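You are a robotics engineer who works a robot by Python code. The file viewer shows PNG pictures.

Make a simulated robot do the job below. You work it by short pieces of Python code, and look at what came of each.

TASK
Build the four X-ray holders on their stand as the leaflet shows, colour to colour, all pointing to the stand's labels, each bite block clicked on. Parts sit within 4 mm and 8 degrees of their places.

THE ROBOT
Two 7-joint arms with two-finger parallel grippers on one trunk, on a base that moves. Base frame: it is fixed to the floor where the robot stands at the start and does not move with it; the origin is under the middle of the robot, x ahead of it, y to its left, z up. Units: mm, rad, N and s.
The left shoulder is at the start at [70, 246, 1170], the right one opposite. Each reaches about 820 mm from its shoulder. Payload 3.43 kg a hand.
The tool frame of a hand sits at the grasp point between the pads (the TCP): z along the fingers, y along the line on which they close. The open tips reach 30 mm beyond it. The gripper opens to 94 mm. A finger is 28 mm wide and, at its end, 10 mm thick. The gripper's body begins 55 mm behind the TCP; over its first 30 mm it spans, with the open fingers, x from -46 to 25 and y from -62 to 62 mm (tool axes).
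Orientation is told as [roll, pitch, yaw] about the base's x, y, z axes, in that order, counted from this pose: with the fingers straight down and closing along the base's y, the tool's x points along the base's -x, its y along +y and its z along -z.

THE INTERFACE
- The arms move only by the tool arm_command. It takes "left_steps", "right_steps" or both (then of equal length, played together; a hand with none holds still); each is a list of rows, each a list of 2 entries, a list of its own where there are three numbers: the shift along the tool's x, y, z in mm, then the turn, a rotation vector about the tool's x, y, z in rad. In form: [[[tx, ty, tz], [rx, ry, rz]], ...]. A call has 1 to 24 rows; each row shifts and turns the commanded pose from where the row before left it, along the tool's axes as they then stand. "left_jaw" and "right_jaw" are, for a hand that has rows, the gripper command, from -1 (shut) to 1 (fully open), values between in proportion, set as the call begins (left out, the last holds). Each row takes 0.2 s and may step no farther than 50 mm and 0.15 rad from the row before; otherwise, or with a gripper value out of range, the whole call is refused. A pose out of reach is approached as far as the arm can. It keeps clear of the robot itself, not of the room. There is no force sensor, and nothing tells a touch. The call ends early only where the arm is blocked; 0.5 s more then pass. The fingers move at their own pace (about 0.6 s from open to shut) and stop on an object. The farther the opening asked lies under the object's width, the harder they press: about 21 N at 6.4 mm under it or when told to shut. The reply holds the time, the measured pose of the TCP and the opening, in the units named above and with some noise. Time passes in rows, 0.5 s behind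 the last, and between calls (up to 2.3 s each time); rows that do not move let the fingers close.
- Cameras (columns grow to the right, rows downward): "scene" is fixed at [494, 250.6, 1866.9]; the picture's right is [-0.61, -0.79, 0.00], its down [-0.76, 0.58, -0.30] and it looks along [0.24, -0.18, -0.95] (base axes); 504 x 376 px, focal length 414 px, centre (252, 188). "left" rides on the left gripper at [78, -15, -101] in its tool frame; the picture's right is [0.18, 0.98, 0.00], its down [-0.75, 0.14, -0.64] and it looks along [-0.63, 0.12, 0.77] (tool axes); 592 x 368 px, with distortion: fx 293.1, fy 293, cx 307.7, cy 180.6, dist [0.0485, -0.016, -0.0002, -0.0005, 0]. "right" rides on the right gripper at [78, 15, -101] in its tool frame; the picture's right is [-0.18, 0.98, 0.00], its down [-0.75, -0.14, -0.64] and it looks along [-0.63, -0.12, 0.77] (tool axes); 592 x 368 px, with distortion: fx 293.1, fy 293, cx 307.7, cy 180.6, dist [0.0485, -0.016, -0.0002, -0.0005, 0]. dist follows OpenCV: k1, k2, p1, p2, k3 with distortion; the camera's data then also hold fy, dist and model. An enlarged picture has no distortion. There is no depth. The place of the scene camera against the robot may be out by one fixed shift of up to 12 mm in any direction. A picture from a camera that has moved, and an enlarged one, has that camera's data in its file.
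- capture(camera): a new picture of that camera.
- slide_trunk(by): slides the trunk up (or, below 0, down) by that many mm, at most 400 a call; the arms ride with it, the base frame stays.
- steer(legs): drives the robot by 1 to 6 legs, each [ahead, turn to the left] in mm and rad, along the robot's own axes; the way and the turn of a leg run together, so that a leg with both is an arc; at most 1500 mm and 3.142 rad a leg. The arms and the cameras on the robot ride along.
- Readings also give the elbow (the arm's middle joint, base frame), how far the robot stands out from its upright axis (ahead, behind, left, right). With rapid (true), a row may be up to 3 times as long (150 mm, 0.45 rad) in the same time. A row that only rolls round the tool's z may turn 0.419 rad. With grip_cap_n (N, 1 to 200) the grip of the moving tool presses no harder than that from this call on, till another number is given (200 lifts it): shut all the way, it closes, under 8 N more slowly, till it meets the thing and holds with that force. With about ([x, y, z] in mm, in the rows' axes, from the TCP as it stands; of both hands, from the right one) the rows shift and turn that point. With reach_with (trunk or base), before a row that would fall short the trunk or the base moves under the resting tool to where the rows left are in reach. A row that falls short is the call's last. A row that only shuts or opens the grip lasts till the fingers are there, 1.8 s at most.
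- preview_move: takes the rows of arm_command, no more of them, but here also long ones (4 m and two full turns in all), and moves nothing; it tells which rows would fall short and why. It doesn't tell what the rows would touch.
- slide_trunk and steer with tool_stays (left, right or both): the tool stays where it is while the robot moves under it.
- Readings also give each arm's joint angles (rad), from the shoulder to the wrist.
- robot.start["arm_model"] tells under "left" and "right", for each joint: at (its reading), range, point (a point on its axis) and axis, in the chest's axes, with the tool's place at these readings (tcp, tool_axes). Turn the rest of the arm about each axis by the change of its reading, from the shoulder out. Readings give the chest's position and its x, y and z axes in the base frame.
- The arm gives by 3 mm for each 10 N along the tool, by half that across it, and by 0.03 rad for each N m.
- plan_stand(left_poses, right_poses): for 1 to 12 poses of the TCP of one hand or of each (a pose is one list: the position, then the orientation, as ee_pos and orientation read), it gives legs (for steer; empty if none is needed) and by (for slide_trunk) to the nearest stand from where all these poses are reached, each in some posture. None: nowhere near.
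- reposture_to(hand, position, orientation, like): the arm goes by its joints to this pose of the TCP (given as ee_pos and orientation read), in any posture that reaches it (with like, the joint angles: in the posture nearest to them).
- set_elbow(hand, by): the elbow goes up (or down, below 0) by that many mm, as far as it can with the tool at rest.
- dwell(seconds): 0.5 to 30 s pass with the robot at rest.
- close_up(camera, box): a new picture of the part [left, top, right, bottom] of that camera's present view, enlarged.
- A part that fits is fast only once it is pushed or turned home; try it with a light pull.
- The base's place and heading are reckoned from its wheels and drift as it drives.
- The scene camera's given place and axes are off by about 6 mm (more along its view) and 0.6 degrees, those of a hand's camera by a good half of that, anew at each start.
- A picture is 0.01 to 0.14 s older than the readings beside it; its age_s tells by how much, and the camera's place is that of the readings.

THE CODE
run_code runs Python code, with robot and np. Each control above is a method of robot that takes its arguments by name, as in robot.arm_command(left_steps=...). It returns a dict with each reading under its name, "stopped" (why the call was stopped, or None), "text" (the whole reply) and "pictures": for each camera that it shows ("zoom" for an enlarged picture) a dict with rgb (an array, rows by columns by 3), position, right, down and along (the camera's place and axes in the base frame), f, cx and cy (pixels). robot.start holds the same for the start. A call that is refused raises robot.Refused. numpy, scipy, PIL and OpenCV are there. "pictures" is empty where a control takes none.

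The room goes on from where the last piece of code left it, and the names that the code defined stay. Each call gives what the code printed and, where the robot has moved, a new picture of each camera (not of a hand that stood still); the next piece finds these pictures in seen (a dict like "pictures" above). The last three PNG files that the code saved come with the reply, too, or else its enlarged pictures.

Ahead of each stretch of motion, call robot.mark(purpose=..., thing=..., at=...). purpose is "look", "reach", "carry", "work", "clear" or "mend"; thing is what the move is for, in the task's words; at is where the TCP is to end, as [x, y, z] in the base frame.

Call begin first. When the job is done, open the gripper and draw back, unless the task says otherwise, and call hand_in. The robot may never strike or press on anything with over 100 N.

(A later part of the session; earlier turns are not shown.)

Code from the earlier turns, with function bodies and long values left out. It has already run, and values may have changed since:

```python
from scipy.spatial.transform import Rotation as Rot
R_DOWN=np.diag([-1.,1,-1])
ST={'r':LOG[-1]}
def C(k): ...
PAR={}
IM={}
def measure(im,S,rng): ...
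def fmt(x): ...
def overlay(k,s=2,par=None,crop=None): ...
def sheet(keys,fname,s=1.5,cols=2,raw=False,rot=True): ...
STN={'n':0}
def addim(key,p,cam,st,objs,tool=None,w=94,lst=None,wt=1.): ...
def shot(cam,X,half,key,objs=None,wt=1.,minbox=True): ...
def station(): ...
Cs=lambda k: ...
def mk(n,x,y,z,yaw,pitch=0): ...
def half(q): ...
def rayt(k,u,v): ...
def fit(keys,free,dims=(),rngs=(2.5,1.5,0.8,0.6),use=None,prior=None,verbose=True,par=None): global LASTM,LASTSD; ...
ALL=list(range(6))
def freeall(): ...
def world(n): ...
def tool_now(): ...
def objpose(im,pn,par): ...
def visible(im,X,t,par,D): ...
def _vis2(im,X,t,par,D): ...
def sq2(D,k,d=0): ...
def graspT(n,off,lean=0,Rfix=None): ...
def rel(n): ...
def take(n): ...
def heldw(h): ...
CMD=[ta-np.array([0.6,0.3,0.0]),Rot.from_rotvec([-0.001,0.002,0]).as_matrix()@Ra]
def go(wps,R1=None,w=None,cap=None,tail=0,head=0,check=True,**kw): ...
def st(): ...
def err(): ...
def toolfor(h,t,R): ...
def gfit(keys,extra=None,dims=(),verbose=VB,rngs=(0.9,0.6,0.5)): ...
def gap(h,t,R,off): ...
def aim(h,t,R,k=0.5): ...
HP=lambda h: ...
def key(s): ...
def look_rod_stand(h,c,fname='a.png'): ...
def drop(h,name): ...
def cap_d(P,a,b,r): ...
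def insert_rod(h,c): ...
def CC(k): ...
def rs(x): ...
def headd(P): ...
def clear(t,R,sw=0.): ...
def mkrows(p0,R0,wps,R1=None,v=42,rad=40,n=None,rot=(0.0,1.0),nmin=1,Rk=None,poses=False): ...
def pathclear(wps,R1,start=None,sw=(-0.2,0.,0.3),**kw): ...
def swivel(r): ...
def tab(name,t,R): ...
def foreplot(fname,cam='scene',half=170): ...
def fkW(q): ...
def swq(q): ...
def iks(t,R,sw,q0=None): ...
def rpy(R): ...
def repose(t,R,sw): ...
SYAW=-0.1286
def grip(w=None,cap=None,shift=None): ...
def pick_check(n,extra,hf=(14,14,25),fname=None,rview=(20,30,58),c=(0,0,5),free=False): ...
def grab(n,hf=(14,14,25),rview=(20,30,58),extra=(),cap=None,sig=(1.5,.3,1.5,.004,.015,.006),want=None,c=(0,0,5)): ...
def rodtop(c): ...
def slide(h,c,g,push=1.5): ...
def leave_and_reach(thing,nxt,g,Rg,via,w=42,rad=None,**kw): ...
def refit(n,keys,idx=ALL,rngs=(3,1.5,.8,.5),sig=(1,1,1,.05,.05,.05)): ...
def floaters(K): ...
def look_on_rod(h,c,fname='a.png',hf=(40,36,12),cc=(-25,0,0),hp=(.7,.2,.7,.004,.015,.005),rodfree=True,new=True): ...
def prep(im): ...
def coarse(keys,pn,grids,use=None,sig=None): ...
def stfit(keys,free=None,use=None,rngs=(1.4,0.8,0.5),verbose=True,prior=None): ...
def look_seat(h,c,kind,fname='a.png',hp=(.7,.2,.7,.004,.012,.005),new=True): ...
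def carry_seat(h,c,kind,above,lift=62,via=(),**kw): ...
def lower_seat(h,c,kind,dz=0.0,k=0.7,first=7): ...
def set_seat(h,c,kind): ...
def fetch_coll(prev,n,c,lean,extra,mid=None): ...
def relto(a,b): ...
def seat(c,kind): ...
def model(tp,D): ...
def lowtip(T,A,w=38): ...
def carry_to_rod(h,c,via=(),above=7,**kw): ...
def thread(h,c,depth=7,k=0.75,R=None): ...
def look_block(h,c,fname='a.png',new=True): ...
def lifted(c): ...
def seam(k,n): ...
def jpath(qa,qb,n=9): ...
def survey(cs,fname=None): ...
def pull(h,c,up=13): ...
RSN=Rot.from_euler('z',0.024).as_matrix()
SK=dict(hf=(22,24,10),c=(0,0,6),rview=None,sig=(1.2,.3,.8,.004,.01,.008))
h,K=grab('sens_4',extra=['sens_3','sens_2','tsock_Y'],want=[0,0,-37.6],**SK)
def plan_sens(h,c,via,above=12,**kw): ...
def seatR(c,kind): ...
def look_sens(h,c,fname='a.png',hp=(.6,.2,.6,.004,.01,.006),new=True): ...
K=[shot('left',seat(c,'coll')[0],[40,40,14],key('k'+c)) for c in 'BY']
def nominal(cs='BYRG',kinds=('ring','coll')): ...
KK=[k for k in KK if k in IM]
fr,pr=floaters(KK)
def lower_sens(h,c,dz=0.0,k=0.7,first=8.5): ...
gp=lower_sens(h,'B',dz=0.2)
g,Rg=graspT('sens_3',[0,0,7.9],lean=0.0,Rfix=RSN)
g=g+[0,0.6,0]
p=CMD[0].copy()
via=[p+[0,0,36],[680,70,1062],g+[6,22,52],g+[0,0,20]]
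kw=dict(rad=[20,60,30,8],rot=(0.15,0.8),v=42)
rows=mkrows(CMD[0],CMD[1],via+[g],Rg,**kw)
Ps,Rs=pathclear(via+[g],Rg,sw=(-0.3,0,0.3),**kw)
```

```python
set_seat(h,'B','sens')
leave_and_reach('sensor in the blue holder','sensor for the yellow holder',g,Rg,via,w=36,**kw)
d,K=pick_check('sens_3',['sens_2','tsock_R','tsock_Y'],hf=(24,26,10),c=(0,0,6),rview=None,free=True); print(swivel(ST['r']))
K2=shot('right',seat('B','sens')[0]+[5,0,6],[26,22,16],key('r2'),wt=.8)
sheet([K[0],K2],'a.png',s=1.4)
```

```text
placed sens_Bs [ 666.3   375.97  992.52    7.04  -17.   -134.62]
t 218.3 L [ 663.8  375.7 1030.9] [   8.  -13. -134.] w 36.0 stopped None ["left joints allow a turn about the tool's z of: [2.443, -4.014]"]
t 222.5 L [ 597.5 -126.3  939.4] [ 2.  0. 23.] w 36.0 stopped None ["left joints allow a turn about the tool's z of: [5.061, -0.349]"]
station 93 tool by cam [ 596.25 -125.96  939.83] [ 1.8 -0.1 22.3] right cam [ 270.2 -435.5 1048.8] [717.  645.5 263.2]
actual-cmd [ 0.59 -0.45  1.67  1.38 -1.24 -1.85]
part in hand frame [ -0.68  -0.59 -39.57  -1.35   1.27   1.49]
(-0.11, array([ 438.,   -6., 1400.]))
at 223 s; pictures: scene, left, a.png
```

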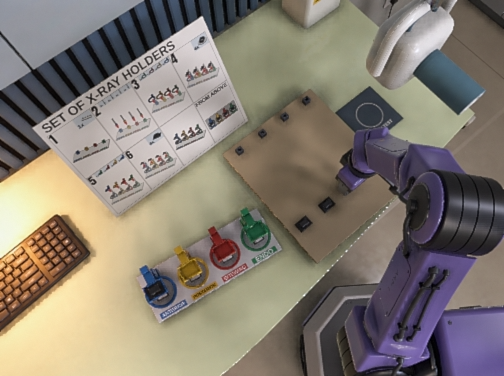

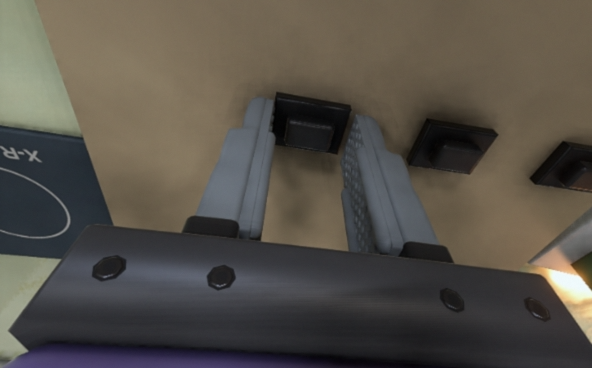

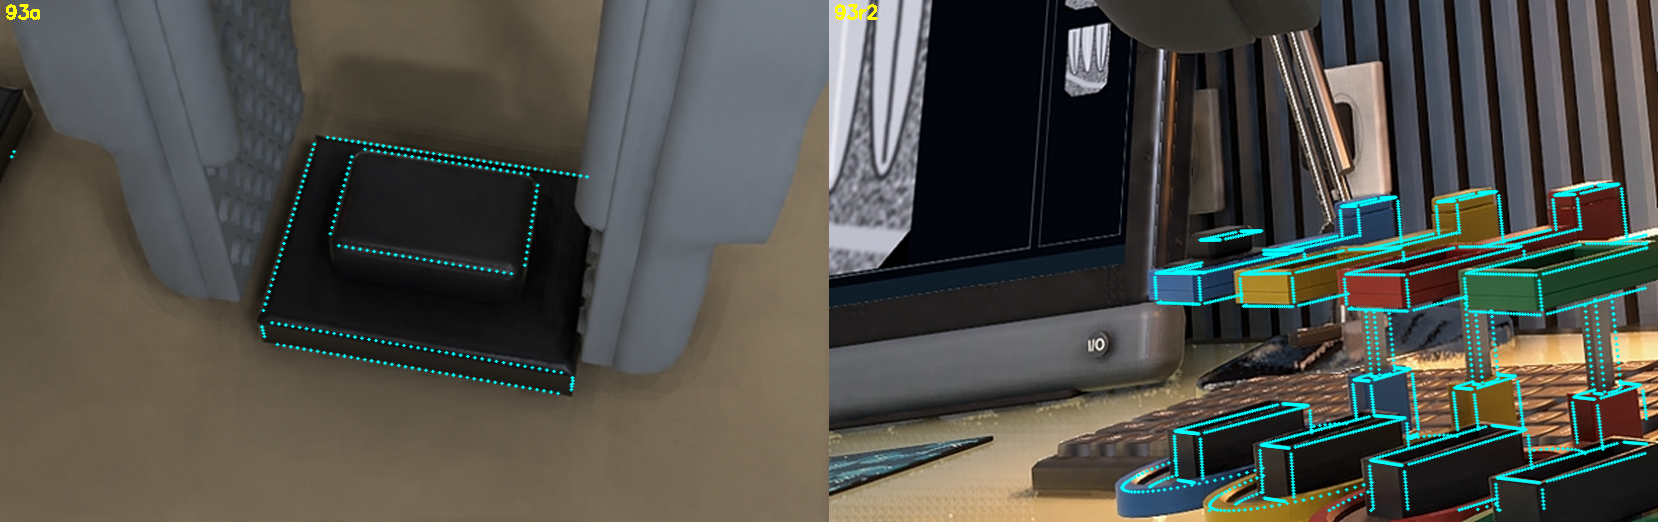

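```python
robot.mark(purpose='carry',thing='sensor for the yellow holder',at=(seat('Y','sens')[0]+[0,0,38]).tolist())
h,K=grab('sens_3',extra=['sens_2','sens_1','tsock_Y'],want=[0,0,-37.4],**SK)
print(ST['r']['left_width'])
sheet(K[:2],'a.png',s=1.2)
p=CMD[0].copy()
wps,Rp,kw=plan_sens(h,'Y',[p+[0,2,44],[678,50,1066]],rad=[24,60,20])
```

```text
t 223.2 L [ 596.  -126.5  939. ] [ 2.  0. 23.] w 21.3 stopped None ["left joints allow a turn about the tool's z of: [5.061, -0.349]"]
station 94 tool by cam [ 597.6  -125.24  939.57] [ 1.  -0.7 23.5] right cam [ 270.  -435.3 1048.8] [716.9 645.6 263.2]
n 590 med|r| 0.113
sens_3@ [-0.86, -0.03, -38.42, 0.09, 4.02, -0.3] sd [0.3, 0.22, 0.56, 3.96, 8.58, 6.37]
actual-cmd [ 1.21  0.18  2.24  0.82 -0.92 -0.72]
21.3
17 every row is in reach
17 rows {'body': 96, 'cam': 147, 'wrist': 90, 'fore': 90, 'reach': 375}
[[596.0, -126.0, 937.0], [596.0, -126.0, 942.0], [596.0, -125.0, 956.0], [599.0, -119.0, 978.0], [610.0, -95.0, 995.0], [625.0, -62.0, 1011.0], [641.0, -29.0, 1028.0], [656.0, 4.0, 1044.0], [668.0, 40.0, 1057.0], [673.0, 79.0, 1064.0], [672.0, 119.0, 1066.0], [668.0, 159.0, 1066.0], [664.0, 198.0, 1066.0], [660.0, 238.0, 1066.0], [657.0, 271.0, 1066.0], [655.0, 292.0, 1060.0], [655.0, 297.0, 1047.0], [655.0, 297.0, 1042.0]]
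at 223 s; pictures: scene, left, a.png
```

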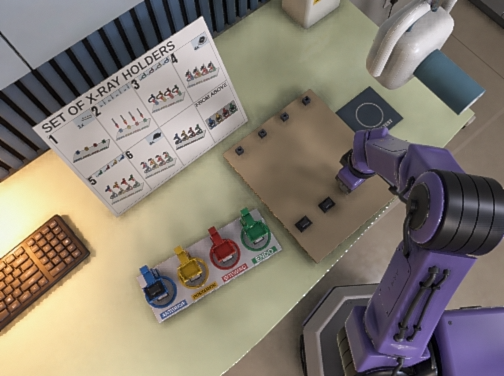

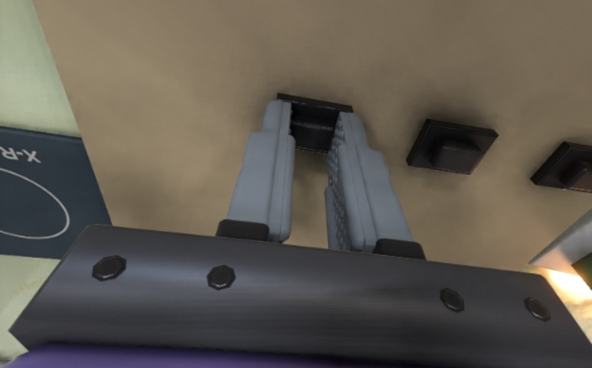

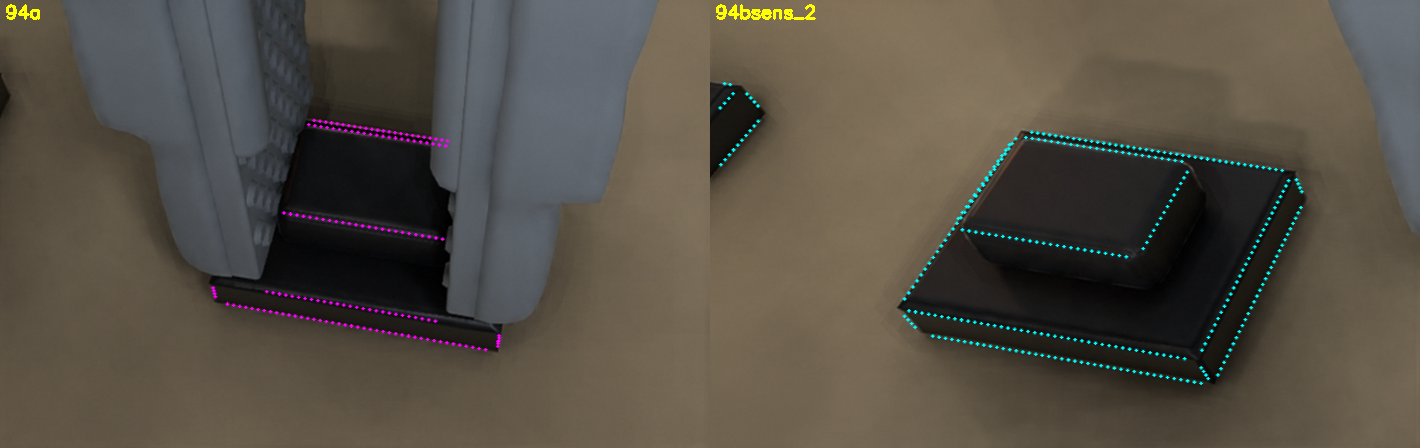

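```python
go(wps,Rp,**kw)
nominal('RG')
gp=look_sens(h,'Y'); print(swivel(ST['r']))
```

```text
t 227.3 L [ 656.1  296.2 1042. ] [  -1.   -9. -119.] w 21.3 stopped None ["left joints allow a turn about the tool's z of: [2.443, -3.84]"]
station 95 tool by cam [ 655.6   295.91 1042.94] [   0.9  -11.7 -119.7] right cam [ 270.4 -435.3 1048.8] [717.  645.6 262.9]
n 6996 med|r| 0.143
block_Ys [701.52, 290.58, 989.71, -2.95, -13.65, -123.85] sd [0.15, 0.17, 0.14, 3.82, 2.67, 2.96]
sens_3@ [-1.06, -0.09, -38.36, -0.2, 4.84, 0.53] sd [0.12, 0.15, 0.17, 3.46, 5.18, 4.8]
st_L95 [0.24, 0.82, 0.02, -0.91, -0.56, -0.2] sd [0.26, 0.3, 0.2, 1.03, 1.15, 0.87]
actual-cmd [0.92 0.06 0.68 2.81 1.69 6.27]
gap [ 0.42  0.22 12.79  2.88  6.15  4.52]
(-0.36, array([ 462.,  103., 1429.]))
at 227 s; pictures: scene, left, a.png
```

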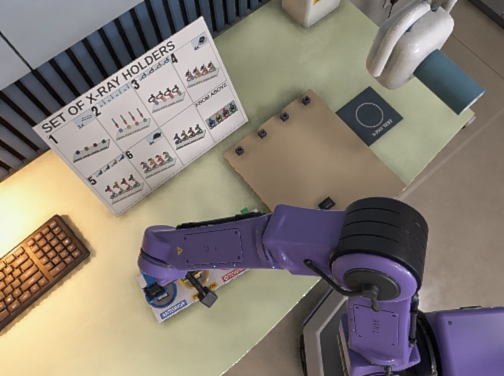

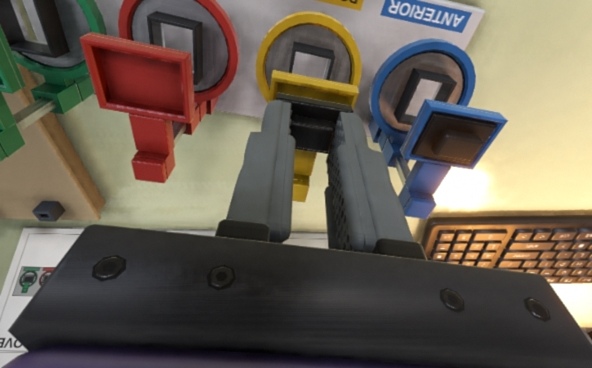

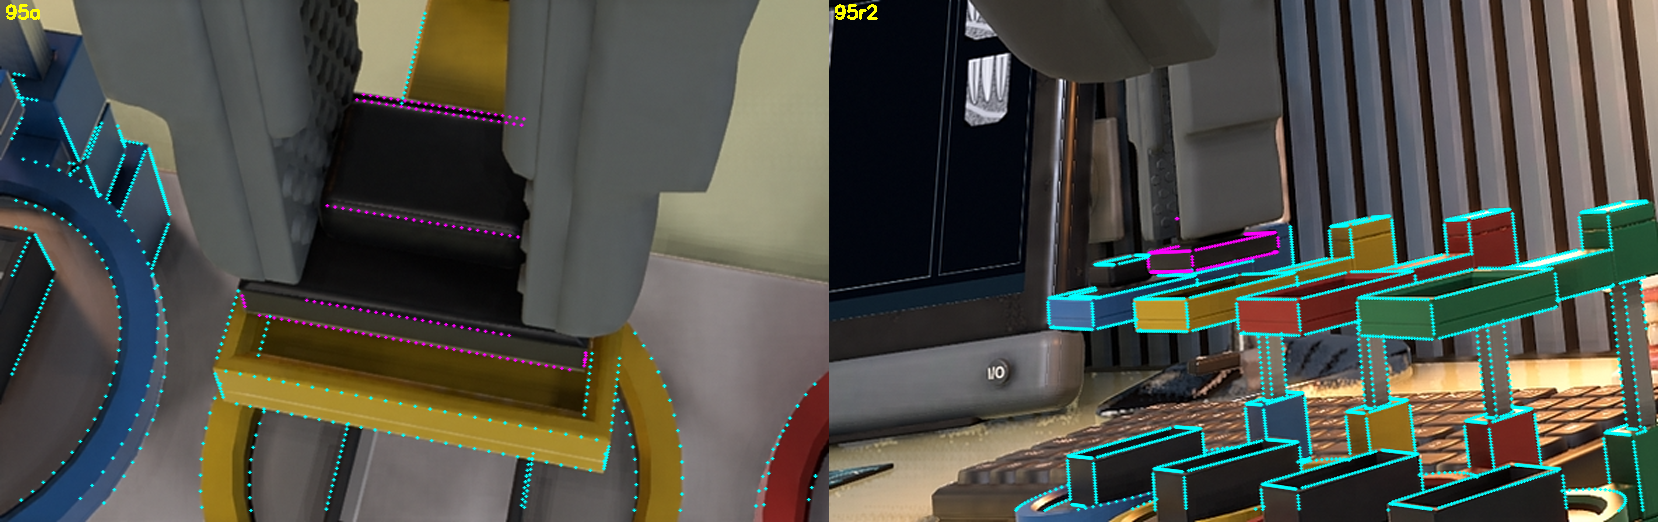

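```python
gp=lower_sens(h,'Y',dz=0.0,k=0.8)
g,Rg=graspT('sens_2',[-1.0,0,7.9],lean=0.08,Rfix=RSN); g=g+[-0.5,0.2,-0.4]
p=CMD[0].copy(); via=[p+[0,0,36],[672,80,1062],g+[12,20,54],g+[1,0,20]]
kw=dict(rad=[20,50,30,8],rot=(0.15,0.7),v=40)
rows=mkrows(CMD[0],CMD[1],via+[g],Rg,**kw); print(g,len(rows),robot.preview_move(left_steps=rows)['text'])
Ps,Rs=pathclear(via+[g],Rg,sw=(-0.3,0,0.3),**kw); print(np.round(Ps).tolist())
```

```text
t 228.7 L [ 653.6  296.7 1030.5] [  -2.  -18. -130.] w 21.3 stopped None ["left joints allow a turn about the tool's z of: [2.443, -4.014]"]
station 96 tool by cam [ 655.09  296.02 1030.57] [  -2.9  -17.7 -127.5] right cam [ 270.1 -435.2 1048.9] [716.9 645.6 263.2]
n 6449 med|r| 0.139
block_Ys [701.41, 289.81, 989.75, 7.91, -11.74, -122.28] sd [0.15, 0.18, 0.14, 4.74, 2.83, 3.26]
sens_3@ [-0.71, -0.08, -38.83, 0.28, 8.06, 0.41] sd [0.18, 0.19, 0.24, 3.88, 6.77, 5.65]
st_L96 [0.4, -0.26, 0.14, -1.32, -0.76, -0.65] sd [0.25, 0.29, 0.2, 1.05, 1.17, 0.9]
actual-cmd [ 0.9  -0.86  1.1  -0.34  1.6   3.59]
gap [  0.65  -0.09  -0.04 -11.77   1.18  -5.47]
[595.32 -51.69 938.06] 15 every row is in reach
15 rows {'body': 147, 'cam': 209, 'wrist': 139, 'fore': 139, 'reach': 363}
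[[655.0, 296.0, 1030.0], [655.0, 296.0, 1035.0], [655.0, 296.0, 1051.0], [656.0, 277.0, 1065.0], [659.0, 240.0, 1065.0], [662.0, 201.0, 1064.0], [665.0, 161.0, 1063.0], [668.0, 122.0, 1063.0], [665.0, 83.0, 1056.0], [653.0, 48.0, 1042.0], [636.0, 17.0, 1023.0], [618.0, -13.0, 1004.0], [604.0, -38.0, 981.0], [597.0, -50.0, 959.0], [596.0, -52.0, 943.0], [595.0, -52.0, 938.0]]
at 229 s; pictures: scene, left, a.png
```

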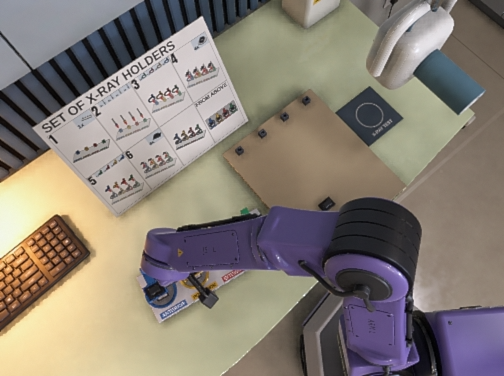

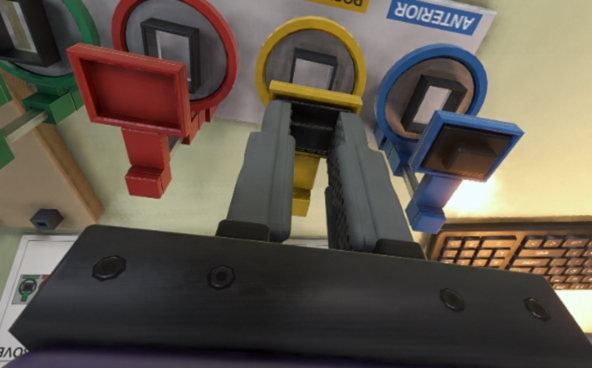

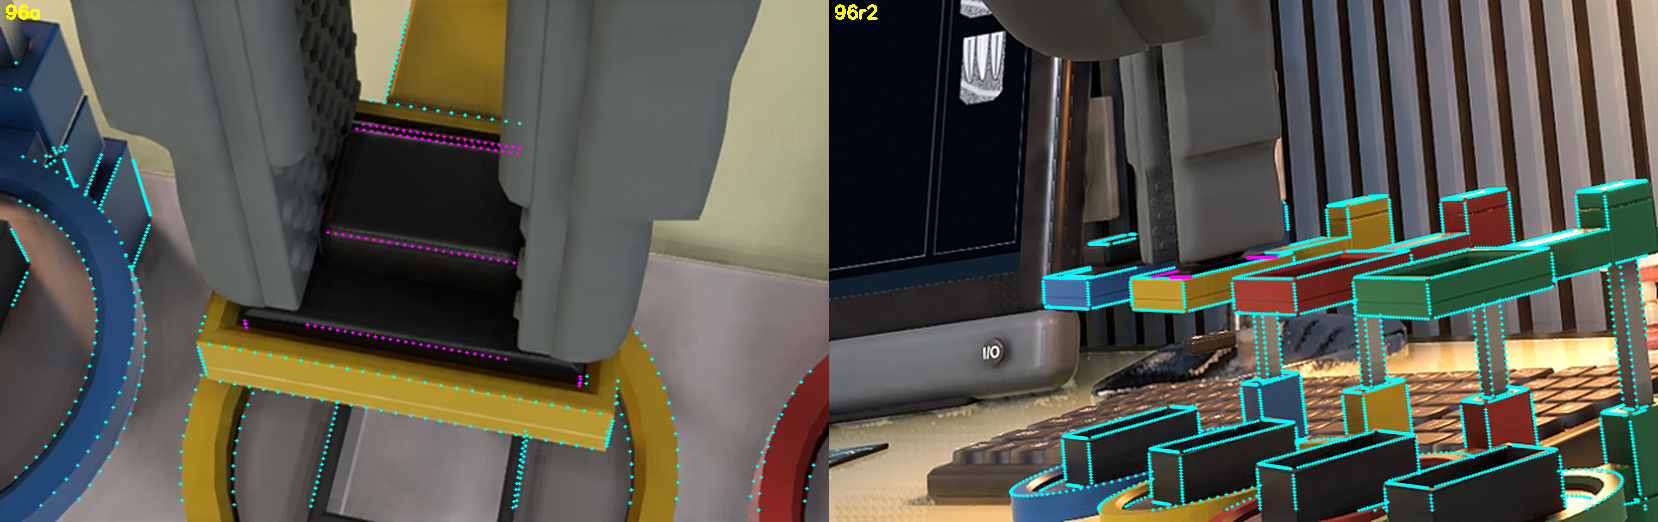

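```python
set_seat(h,'Y','sens')
leave_and_reach('sensor in the yellow holder','sensor for the red holder',g,Rg,via,w=36,**kw)
d,K=pick_check('sens_2',['sens_1','tsock_R','tsock_Y'],hf=(24,26,10),c=(0,0,6),rview=None,free=True); print(swivel(ST['r']))
K2=shot('right',seat('Y','sens')[0]+[5,0,6],[26,22,16],key('r2'),wt=.8); stfit([K2],verbose=False)
sheet([K[0],K2],'a.png',s=1.4)
g0,Rg0=graspT('sens_2',[-1.0,0,8.7],lean=0.08,Rfix=RSN); want=(Rg0@R_DOWN).T@(world('sens_2')[0]-g0); print(want)
```

```text
placed sens_Ys [ 655.55  295.33  991.93   -3.8   -10.52 -127.74]
t 229.3 L [ 653.4  296.6 1030. ] [  -2.  -18. -130.] w 36.0 stopped None ["left joints allow a turn about the tool's z of: [2.443, -4.014]"]
t 232.7 L [594.2 -53.7 939.4] [ 5. 82. 24.] w 36.0 stopped None ["left joints allow a turn about the tool's z of: [4.887, -0.524]"]
station 97 tool by cam [594.25 -51.96 938.87] [ 3.9 80.  24.8] right cam [ 270.3 -435.2 1048.9] [717.1 645.5 263. ]
actual-cmd [-0.67 -1.08  1.21  3.25  0.2   0.5 ]
part in hand frame [  2.93   0.65 -38.5   -3.46 -80.11   2.58]
(-0.21, array([ 431.,    3., 1408.]))
[  1.69   0.   -38.59]
at 233 s; pictures: scene, left, a.png
```

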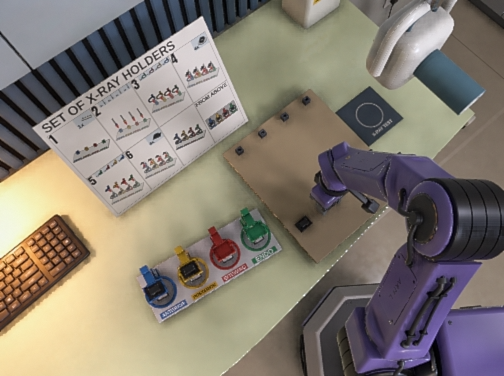

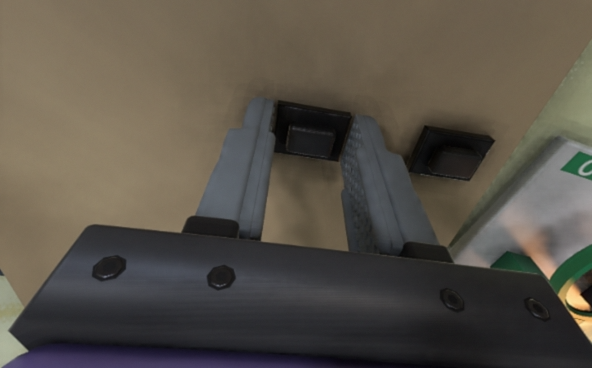

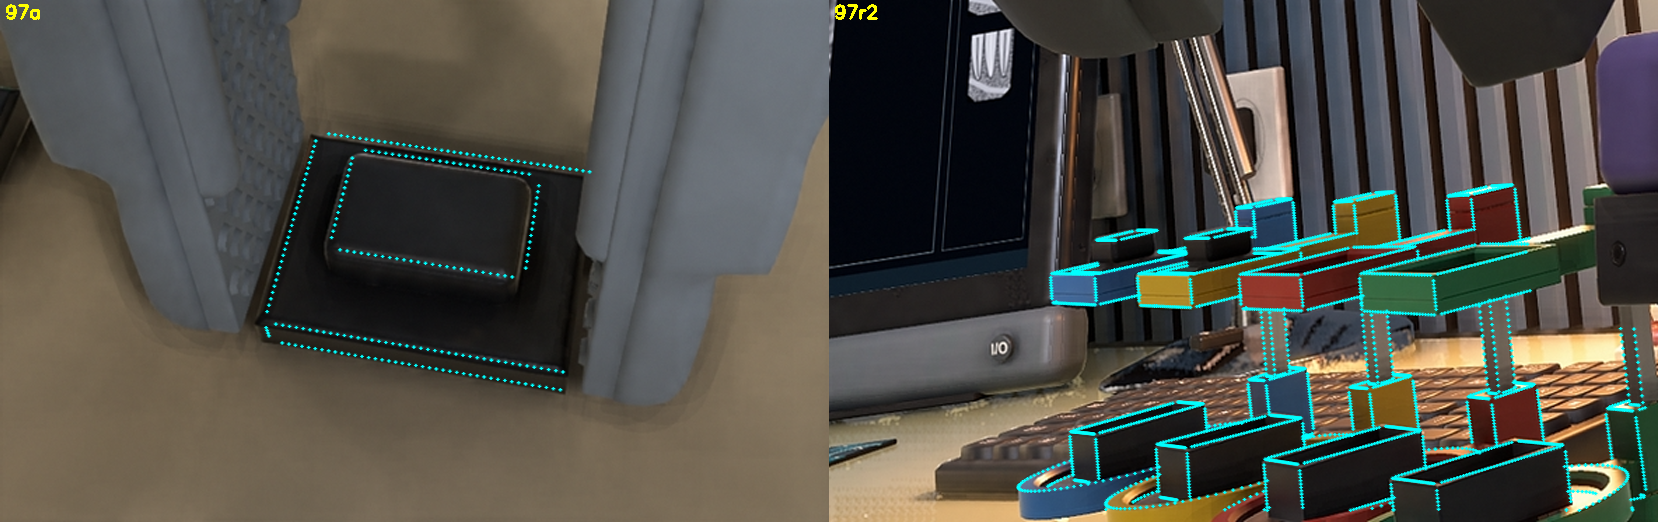

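```python
sn='st_L%d'%STN['n']
print(coarse(K,sn,{0:np.arange(-1.5,1.6,.5),1:np.arange(-1.5,1.6,.5),2:np.arange(-1.5,1.6,.5)}))
stfit(K,{'sens_2':[0,1,5]},prior={'sens_2':(PAR['sens_2'].copy(),[.4,.4,.1,.1,.1,.01])},verbose=False,rngs=(.8,.5)); d=rel('sens_2'); print(fmt(d))
sheet(K[:2],'b.png',s=1.0)
assert np.abs(d[:3]-want).max()<2.5
robot.mark(purpose='carry',thing='sensor for the red holder',at=(seat('R','sens')[0]+[2,0,38]).tolist())
h,K=grab('sens_2',extra=['sens_1','tsock_R','tsock_Y'],want=want,**SK)
print(ST['r']['left_width'])
sheet(K[:2],'a.png',s=1.2)
p=CMD[0].copy()
wps,Rp,kw=plan_sens(h,'R',[p+[3,2,52],[655,55,1066]],rad=[26,45,20],v=38)
```

```text
[ 0.5 -1.   0.5  0.   0.   0. ]
[  2.96   0.69 -38.54  -3.77 -80.12   5.52]
t 233.3 L [594.1 -53.9 939.1] [ 4. 80. 24.] w 21.0 stopped None ["left joints allow a turn about the tool's z of: [4.887, -0.524]"]
station 98 tool by cam [594.16 -52.19 938.58] [ 3.5 79.8 24.9] right cam [ 270.3 -435.3 1048.8] [717.  645.6 263. ]
n 318 med|r| 0.101
sens_2@ [3.46, -0.0, -38.63, -0.02, -78.0, 0.05] sd [0.35, 0.3, 0.6, 3.98, 8.46, 7.2]
actual-cmd [-0.64 -1.65  0.89  2.92 -0.78  0.76]
21.0
13 every row is in reach
13 rows {'body': 140, 'cam': 205, 'wrist': 139, 'fore': 139, 'reach': 349}
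[[595.0, -52.0, 938.0], [596.0, -51.0, 944.0], [597.0, -51.0, 961.0], [601.0, -45.0, 988.0], [614.0, -20.0, 1011.0], [629.0, 7.0, 1031.0], [643.0, 36.0, 1051.0], [651.0, 70.0, 1063.0], [651.0, 106.0, 1066.0], [649.0, 143.0, 1066.0], [646.0, 180.0, 1066.0], [644.0, 208.0, 1063.0], [644.0, 216.0, 1048.0], [644.0, 216.0, 1043.0]]
at 233 s; pictures: scene, left, b.png, a.png
```

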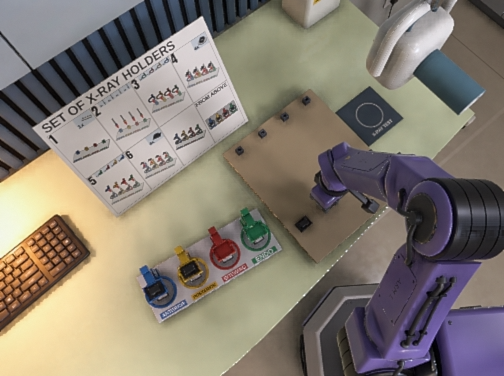

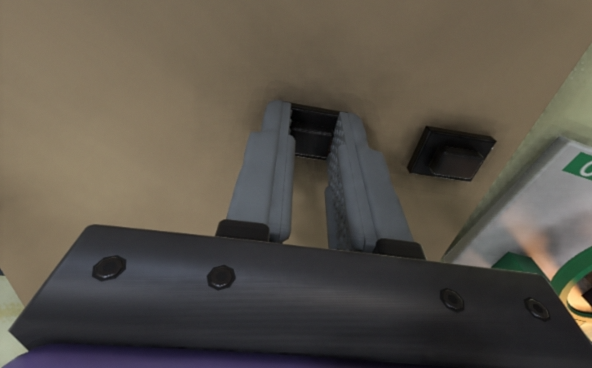

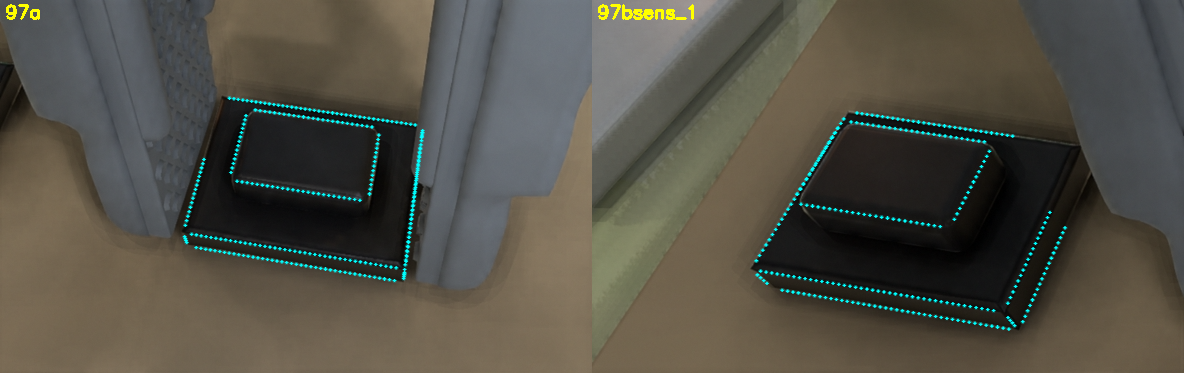

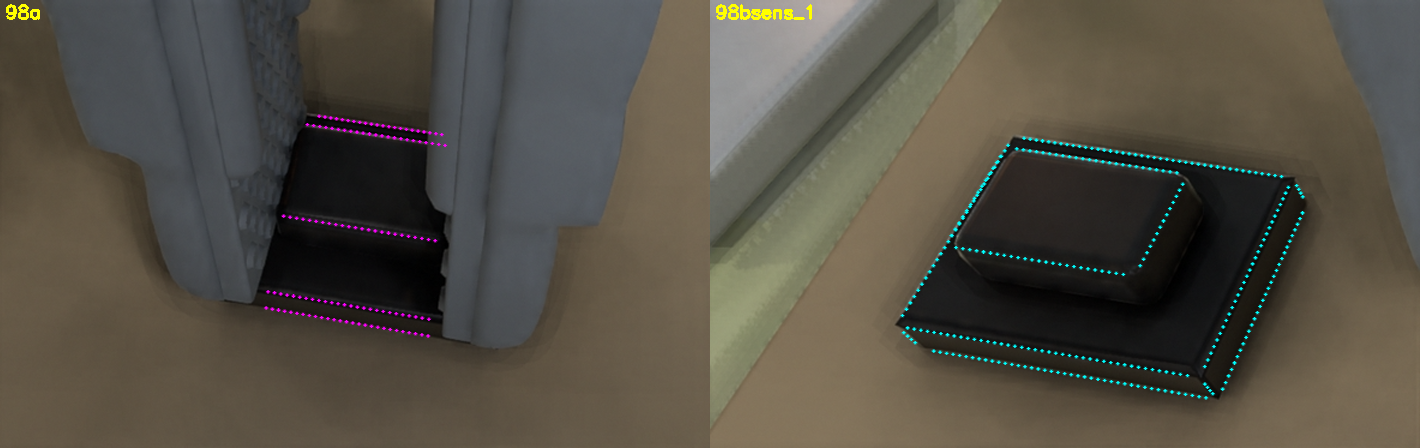

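```python
PAR[h][0]=3.2
go(wps,Rp,**kw)
gp=look_sens(h,'R'); print(swivel(ST['r']))
```

```text
t 236.4 L [ 644.9  216.  1043.8] [  -1.   68. -123.] w 21.0 stopped None ["left joints allow a turn about the tool's z of: [2.793, -3.665]"]
station 99 tool by cam [ 645.33  215.64 1044.07] [   0.8   65.3 -123.9] right cam [ 270.3 -435.3 1048.9] [717.  645.5 263.1]
n 7182 med|r| 0.143
block_Rs [690.94, 209.67, 989.68, 1.78, -12.72, -125.47] sd [0.15, 0.17, 0.13, 4.05, 2.77, 3.08]
sens_2@ [3.16, 0.01, -38.32, 0.11, -76.44, 0.1] sd [0.12, 0.2, 0.16, 3.48, 5.68, 5.33]
st_L99 [-0.18, 0.11, 0.42, -0.39, 0.48, 0.98] sd [0.25, 0.28, 0.19, 1.0, 1.16, 0.74]
actual-cmd [ 1.48  0.14  1.85 -1.33  1.43  4.57]
gap [ 1.41  0.38 14.14 -1.29  2.01  2.63]
(-0.36, array([ 431.,   67., 1435.]))
at 236 s; pictures: scene, left, a.png
```

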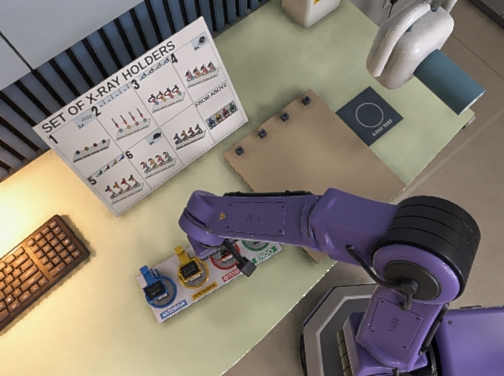

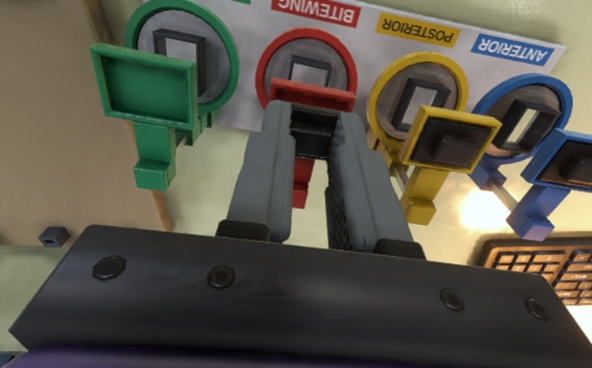

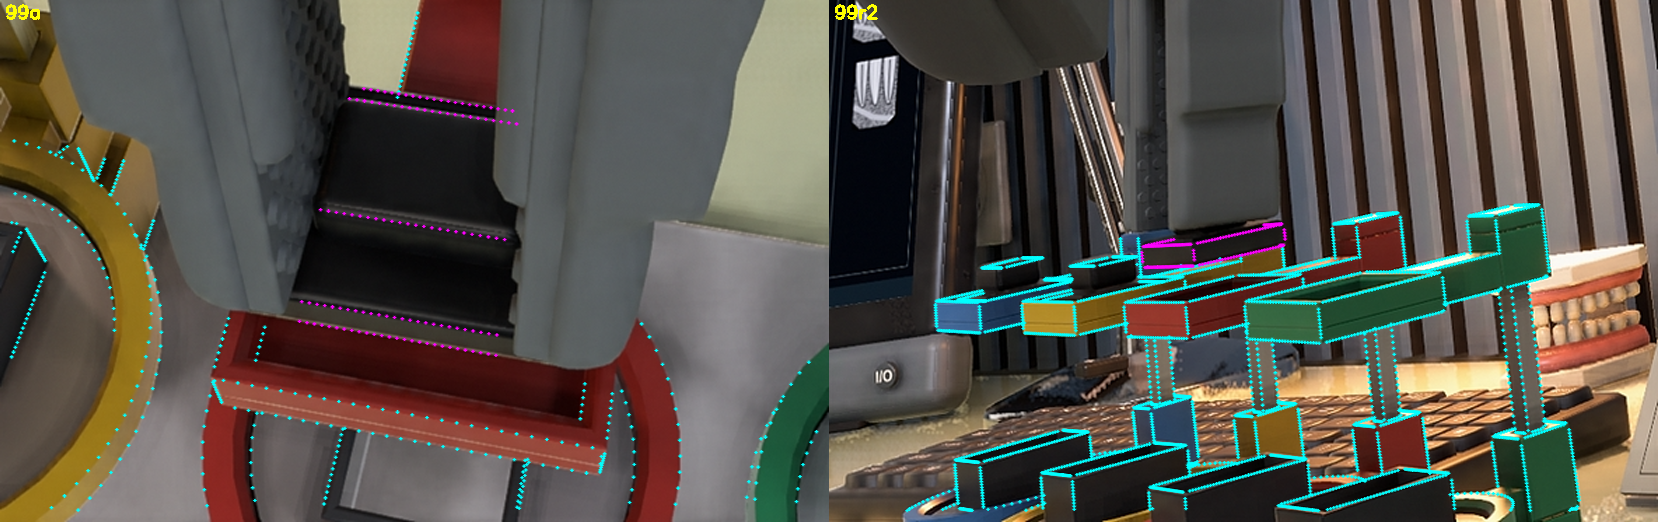

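```python
gp=lower_sens(h,'R',dz=0.3,k=0.9)
for lean in (0.10,0.14):
    g,Rg=graspT('sens_1',[-0.5,0,8.2 if lean<.12 else 8.7],lean=lean,Rfix=RSN); g=g+[0.3,0.6,-0.4]
    p=CMD[0].copy(); via=[p+[1,0,34],[648,95,1062],g+[14,8,66],g+[2,0,22]]
    kw=dict(rad=[20,40,30,8],rot=(0.1,0.6),v=36)
    rows=mkrows(CMD[0],CMD[1],via+[g],Rg,**kw); print(lean,g,len(rows),robot.preview_move(left_steps=rows)['text'])
Ps,Rs=pathclear(via+[g],Rg,sw=(-0.3,0,0.3),**kw); print(np.round(Ps).tolist()); print(ST['r']['left_joint angles'])
```

```text
t 237.8 L [ 642.8  216.1 1030.1] [   0.   68. -133.] w 21.0 stopped None ["left joints allow a turn about the tool's z of: [2.793, -3.665]"]
station 100 tool by cam [ 642.47  217.08 1030.49] [  -0.9   68.8 -131.3] right cam [ 270.1 -435.2 1048.9] [716.9 645.6 263.1]
n 6609 med|r| 0.136
block_Rs [690.91, 209.86, 989.72, 6.47, -10.29, -125.0] sd [0.15, 0.18, 0.13, 4.45, 2.79, 3.72]
sens_2@ [3.64, 0.01, -38.52, -0.17, -84.13, 0.01] sd [0.16, 0.2, 0.2, 3.87, 7.09, 5.65]
st_L100 [1.34, -1.03, 0.27, -0.6, -0.54, -0.39] sd [0.25, 0.28, 0.2, 1.0, 1.18, 0.77]
actual-cmd [ 1.46  0.5   1.87 -2.86  6.03 -0.41]
gap [ 0.42  0.15  0.11 -8.1  -5.67 -6.57]
0.1 [595.68  23.47 938.3 ] 12 every row is in reach
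0.14 [596.87  23.5  938.66] 12 every row is in reach
12 rows {'body': 199, 'cam': 255, 'wrist': 202, 'fore': 202, 'reach': 344}
[[642.0, 215.0, 1029.0], [643.0, 215.0, 1035.0], [643.0, 214.0, 1051.0], [644.0, 192.0, 1063.0], [646.0, 158.0, 1062.0], [647.0, 124.0, 1062.0], [642.0, 92.0, 1054.0], [631.0, 66.0, 1036.0], [618.0, 44.0, 1015.0], [606.0, 29.0, 988.0], [599.0, 24.0, 961.0], [597.0, 23.0, 944.0], [597.0, 23.0, 939.0]]
[2.754, -0.066, -0.93, 2.208, 0.693, -1.0, -0.463]
at 238 s; pictures: scene, left, a.png
```

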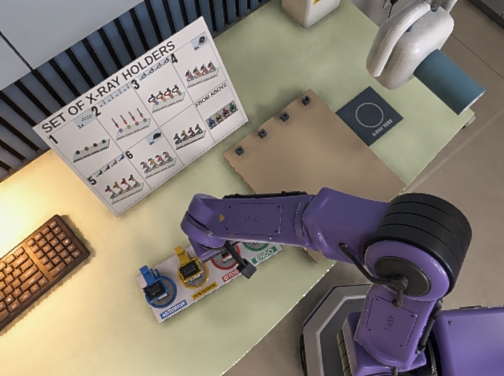

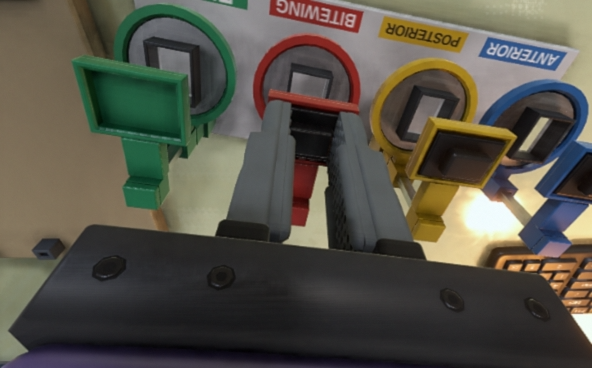

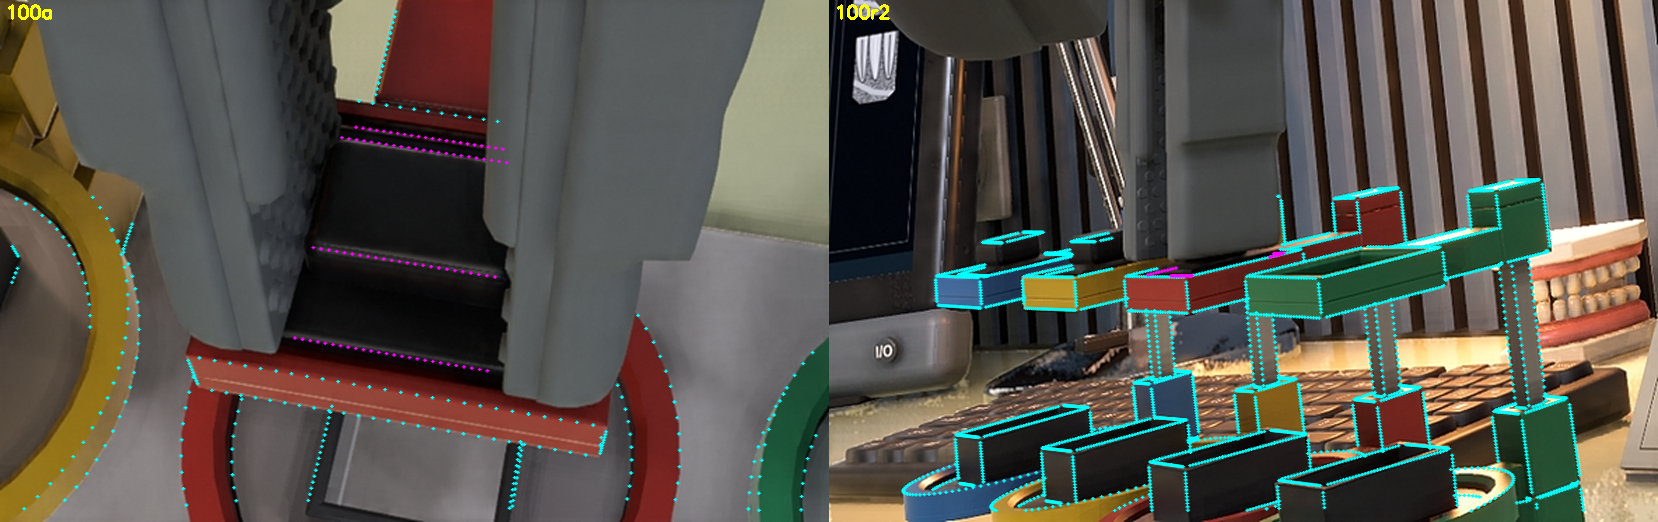

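```python
lean=0.11
g,Rg=graspT('sens_1',[0.3,0,8.3],lean=lean,Rfix=RSN); g=g+[0.3,0.6,-0.4]
via=[p+[1,0,34],[648,95,1062],g+[14,8,66],g+[2,0,22]]
rows=mkrows(CMD[0],CMD[1],via+[g],Rg,**kw)
t,R=seatR('G','sens'); Rl=R@Rot.from_euler('y',lean).as_matrix(); e=t+[0,0,8.7]+Rl@[0,0,30]
rows2=mkrows(g,Rg,[g+[6,2,70],[630,70,1066],np.r_[e[:2],1066],e],Rl@R_DOWN,rad=[30,30,20],n=12,rot=(0.1,0.85))
print(g,e,len(rows),robot.preview_move(left_steps=rows+rows2)['text'])
```

```text
[596.78  23.49 938.37] [ 637.04  135.49 1030.4 ] 12 every row is in reach
at 238 s; pictures: scene
```

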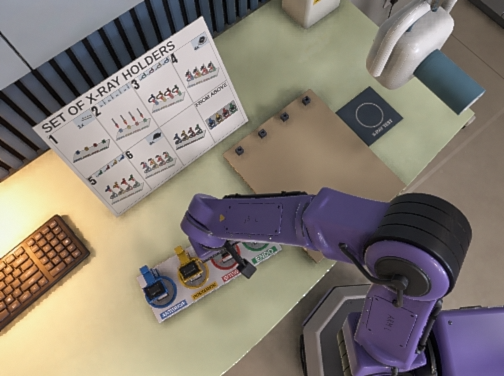

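```python
set_seat(h,'R','sens')
leave_and_reach('sensor in the red holder','sensor for the green holder',g,Rg,via,w=36,**kw)
d,K=pick_check('sens_1',['rod_Gs','tsock_R','tsock_Y'],hf=(24,26,10),c=(0,0,6),rview=None,free=True); print(swivel(ST['r']))
sn='st_L%d'%STN['n']
print(coarse(K,sn,{0:np.arange(-1.5,1.6,.5),1:np.arange(-1.5,1.6,.5),2:np.arange(-1.5,1.6,.5)}))
stfit(K,{'sens_1':[0,1,5]},prior={'sens_1':(PAR['sens_1'].copy(),[.4,.4,.1,.1,.1,.01])},verbose=False,rngs=(.8,.5)); d=rel('sens_1'); print(fmt(d))
K2=shot('right',seat('R','sens')[0]+[5,0,6],[26,22,16],key('r2'),wt=.8)
sheet([K[0],K2],'a.png',s=1.4)
g0,Rg0=graspT('sens_1',[0.3,0,9.0],lean=lean,Rfix=RSN); want=(Rg0@R_DOWN).T@(world('sens_1')[0]-g0); print(want)
```

```text
placed sens_Rs [ 644.87  215.77  992.12   -1.56  -15.92 -131.61]
t 238.3 L [ 642.9  216.1 1029.9] [   2.   68. -133.] w 36.0 stopped None ["left joints allow a turn about the tool's z of: [2.793, -3.665]"]
t 241.3 L [596.4  22.7 938. ] [  0. 118.  23.] w 36.0 stopped None ["left joints allow a turn about the tool's z of: [4.887, -0.698]"]
station 101 tool by cam [596.81  24.78 939.73] [ -0.4 116.1  25.8] right cam [ 270.3 -435.3 1048.8] [717.1 645.5 263. ]
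actual-cmd [ 0.34 -0.16  0.95 -0.99  6.02  1.68]
part in hand frame [   0.19   -0.03  -38.91    0.92 -116.04   -0.75]
(-0.27, array([ 440.,   16., 1412.]))
[0.  0.  0.5 0.  0.  0. ]
[   0.17   -0.01  -38.93    0.68 -116.07    0.68]
[  0.69   0.   -38.98]
at 241 s; pictures: scene, left, a.png
```

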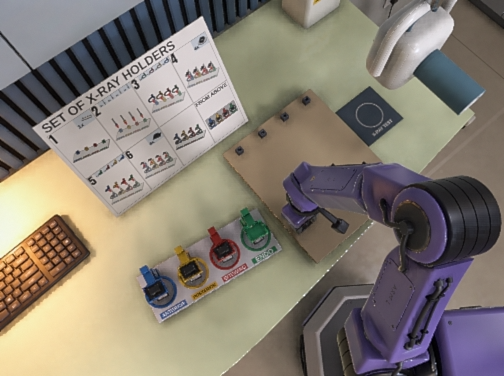

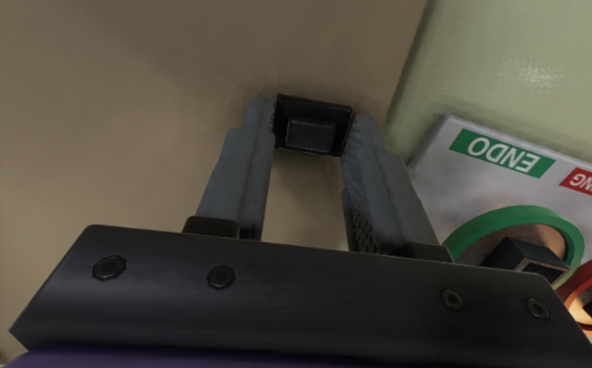

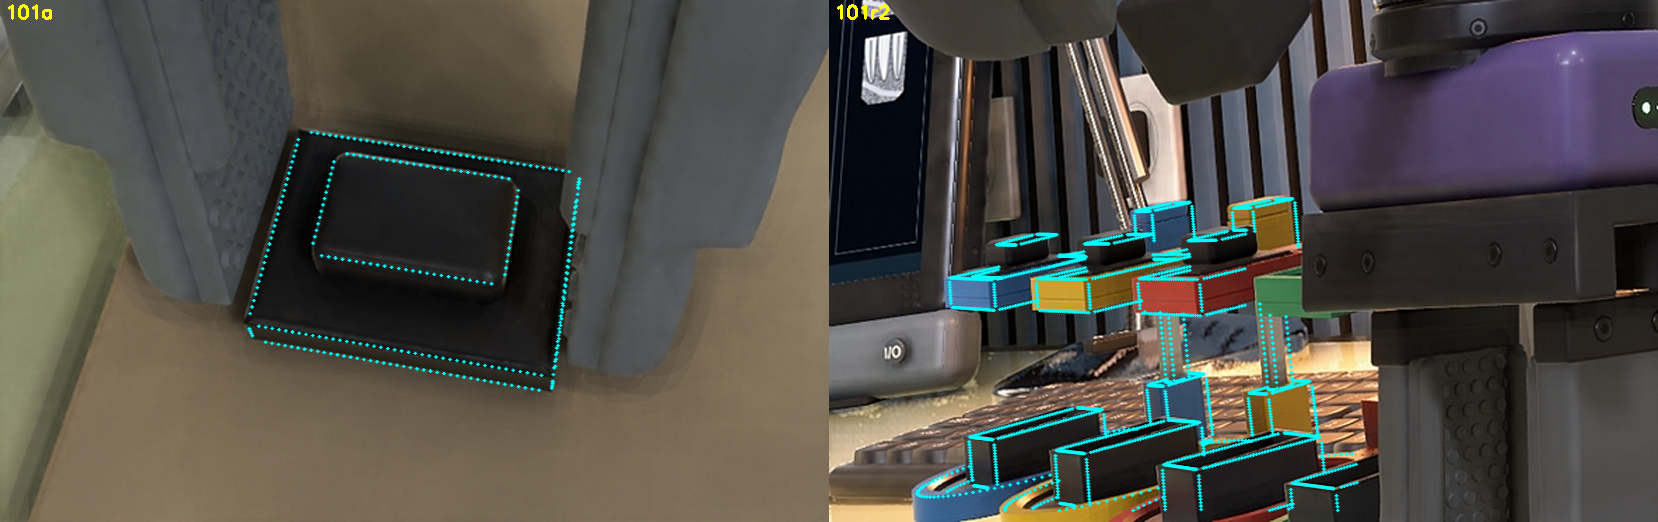

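```python
robot.mark(purpose='carry',thing='sensor for the green holder',at=(seat('G','sens')[0]+[3,0,38]).tolist())
h,K=grab('sens_1',extra=['tsock_R','tsock_Y'],want=want,**SK)
print(ST['r']['left_width'])
sheet(K[:1],'a.png',s=1.2)
p=CMD[0].copy()
wps,Rp,kw=plan_sens(h,'G',[p+[6,2,70],[630,66,1066]],rad=[30,28,18],v=34)
```

```text
t 241.8 L [596.5  22.5 937.9] [  0. 118.  23.] w 21.0 stopped None ["left joints allow a turn about the tool's z of: [4.887, -0.698]"]
station 102 tool by cam [596.92  24.6  939.53] [ -0.1 116.1  25.8] right cam [ 270.3 -435.3 1048.8] [717.  645.6 263. ]
n 100 med|r| 0.098
sens_1@ [0.36, -0.03, -38.82, 0.02, -114.77, 0.27] sd [0.31, 0.22, 0.57, 3.98, 8.19, 6.54]
actual-cmd [ 0.16  1.11  1.19 -0.29  6.03  1.84]
21.0
9 every row is in reach
9 rows {'body': 194, 'cam': 257, 'wrist': 204, 'fore': 204, 'reach': 334}
[[597.0, 23.0, 938.0], [597.0, 24.0, 946.0], [599.0, 24.0, 968.0], [603.0, 28.0, 1001.0], [613.0, 41.0, 1030.0], [625.0, 60.0, 1054.0], [633.0, 90.0, 1066.0], [636.0, 122.0, 1066.0], [638.0, 135.0, 1050.0], [638.0, 135.0, 1042.0]]
at 242 s; pictures: scene, left, a.png
```

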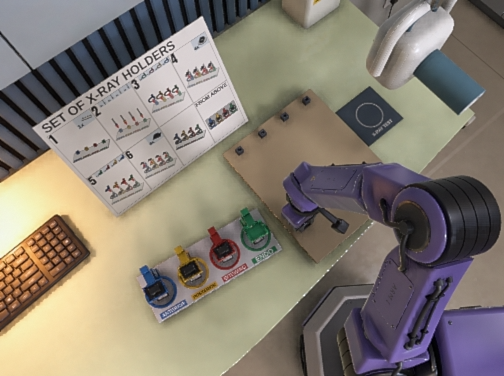

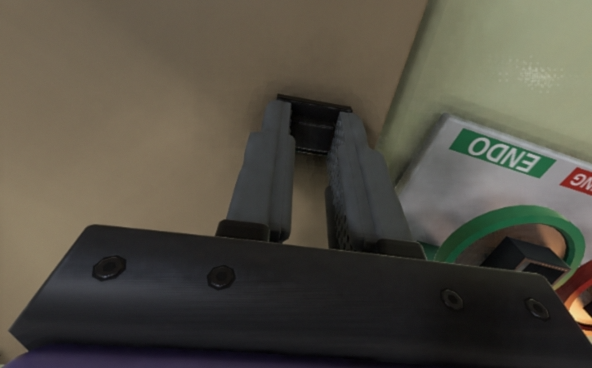

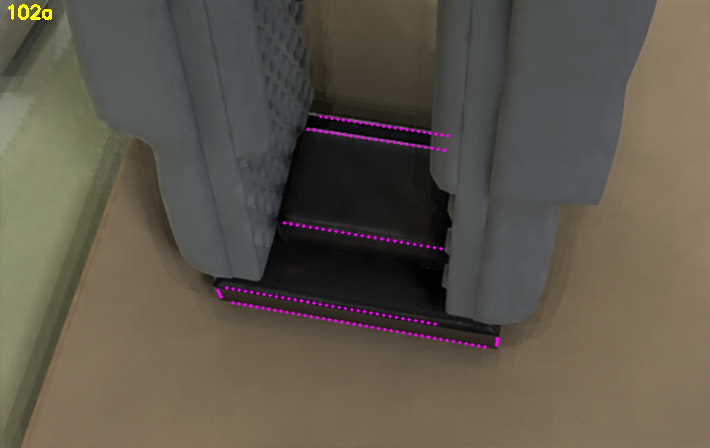

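```python
go(wps,Rp,**kw)
gp=look_sens(h,'G'); print(swivel(ST['r']))
```

```text
t 244.2 L [ 637.7  134.3 1043.1] [   7.  103. -126.] w 21.0 stopped None ["left joints allow a turn about the tool's z of: [2.967, -1.047]"]
station 103 tool by cam [ 636.43  134.69 1045.31] [   7.3  104.7 -127.1] right cam [ 269.9 -435.1 1048.9] [716.9 645.6 263.3]
n 7301 med|r| 0.14
block_Gs [680.51, 129.82, 989.74, 11.83, -11.94, -130.32] sd [0.17, 0.17, 0.13, 3.39, 2.55, 2.9]
sens_1@ [0.11, -0.04, -38.59, 0.24, -114.33, -0.88] sd [0.12, 0.17, 0.19, 3.34, 5.36, 4.64]
st_L103 [1.53, -0.8, -0.43, -0.94, 0.1, -0.91] sd [0.27, 0.25, 0.23, 0.95, 1.14, 0.76]
actual-cmd [ 0.25 -1.65  2.37  0.98  4.02  3.15]
gap [ 0.38 -1.25 14.55 -5.38  2.32  0.57]
(-0.28, array([ 403.,   64., 1442.]))
at 244 s; pictures: scene, left, a.png
```

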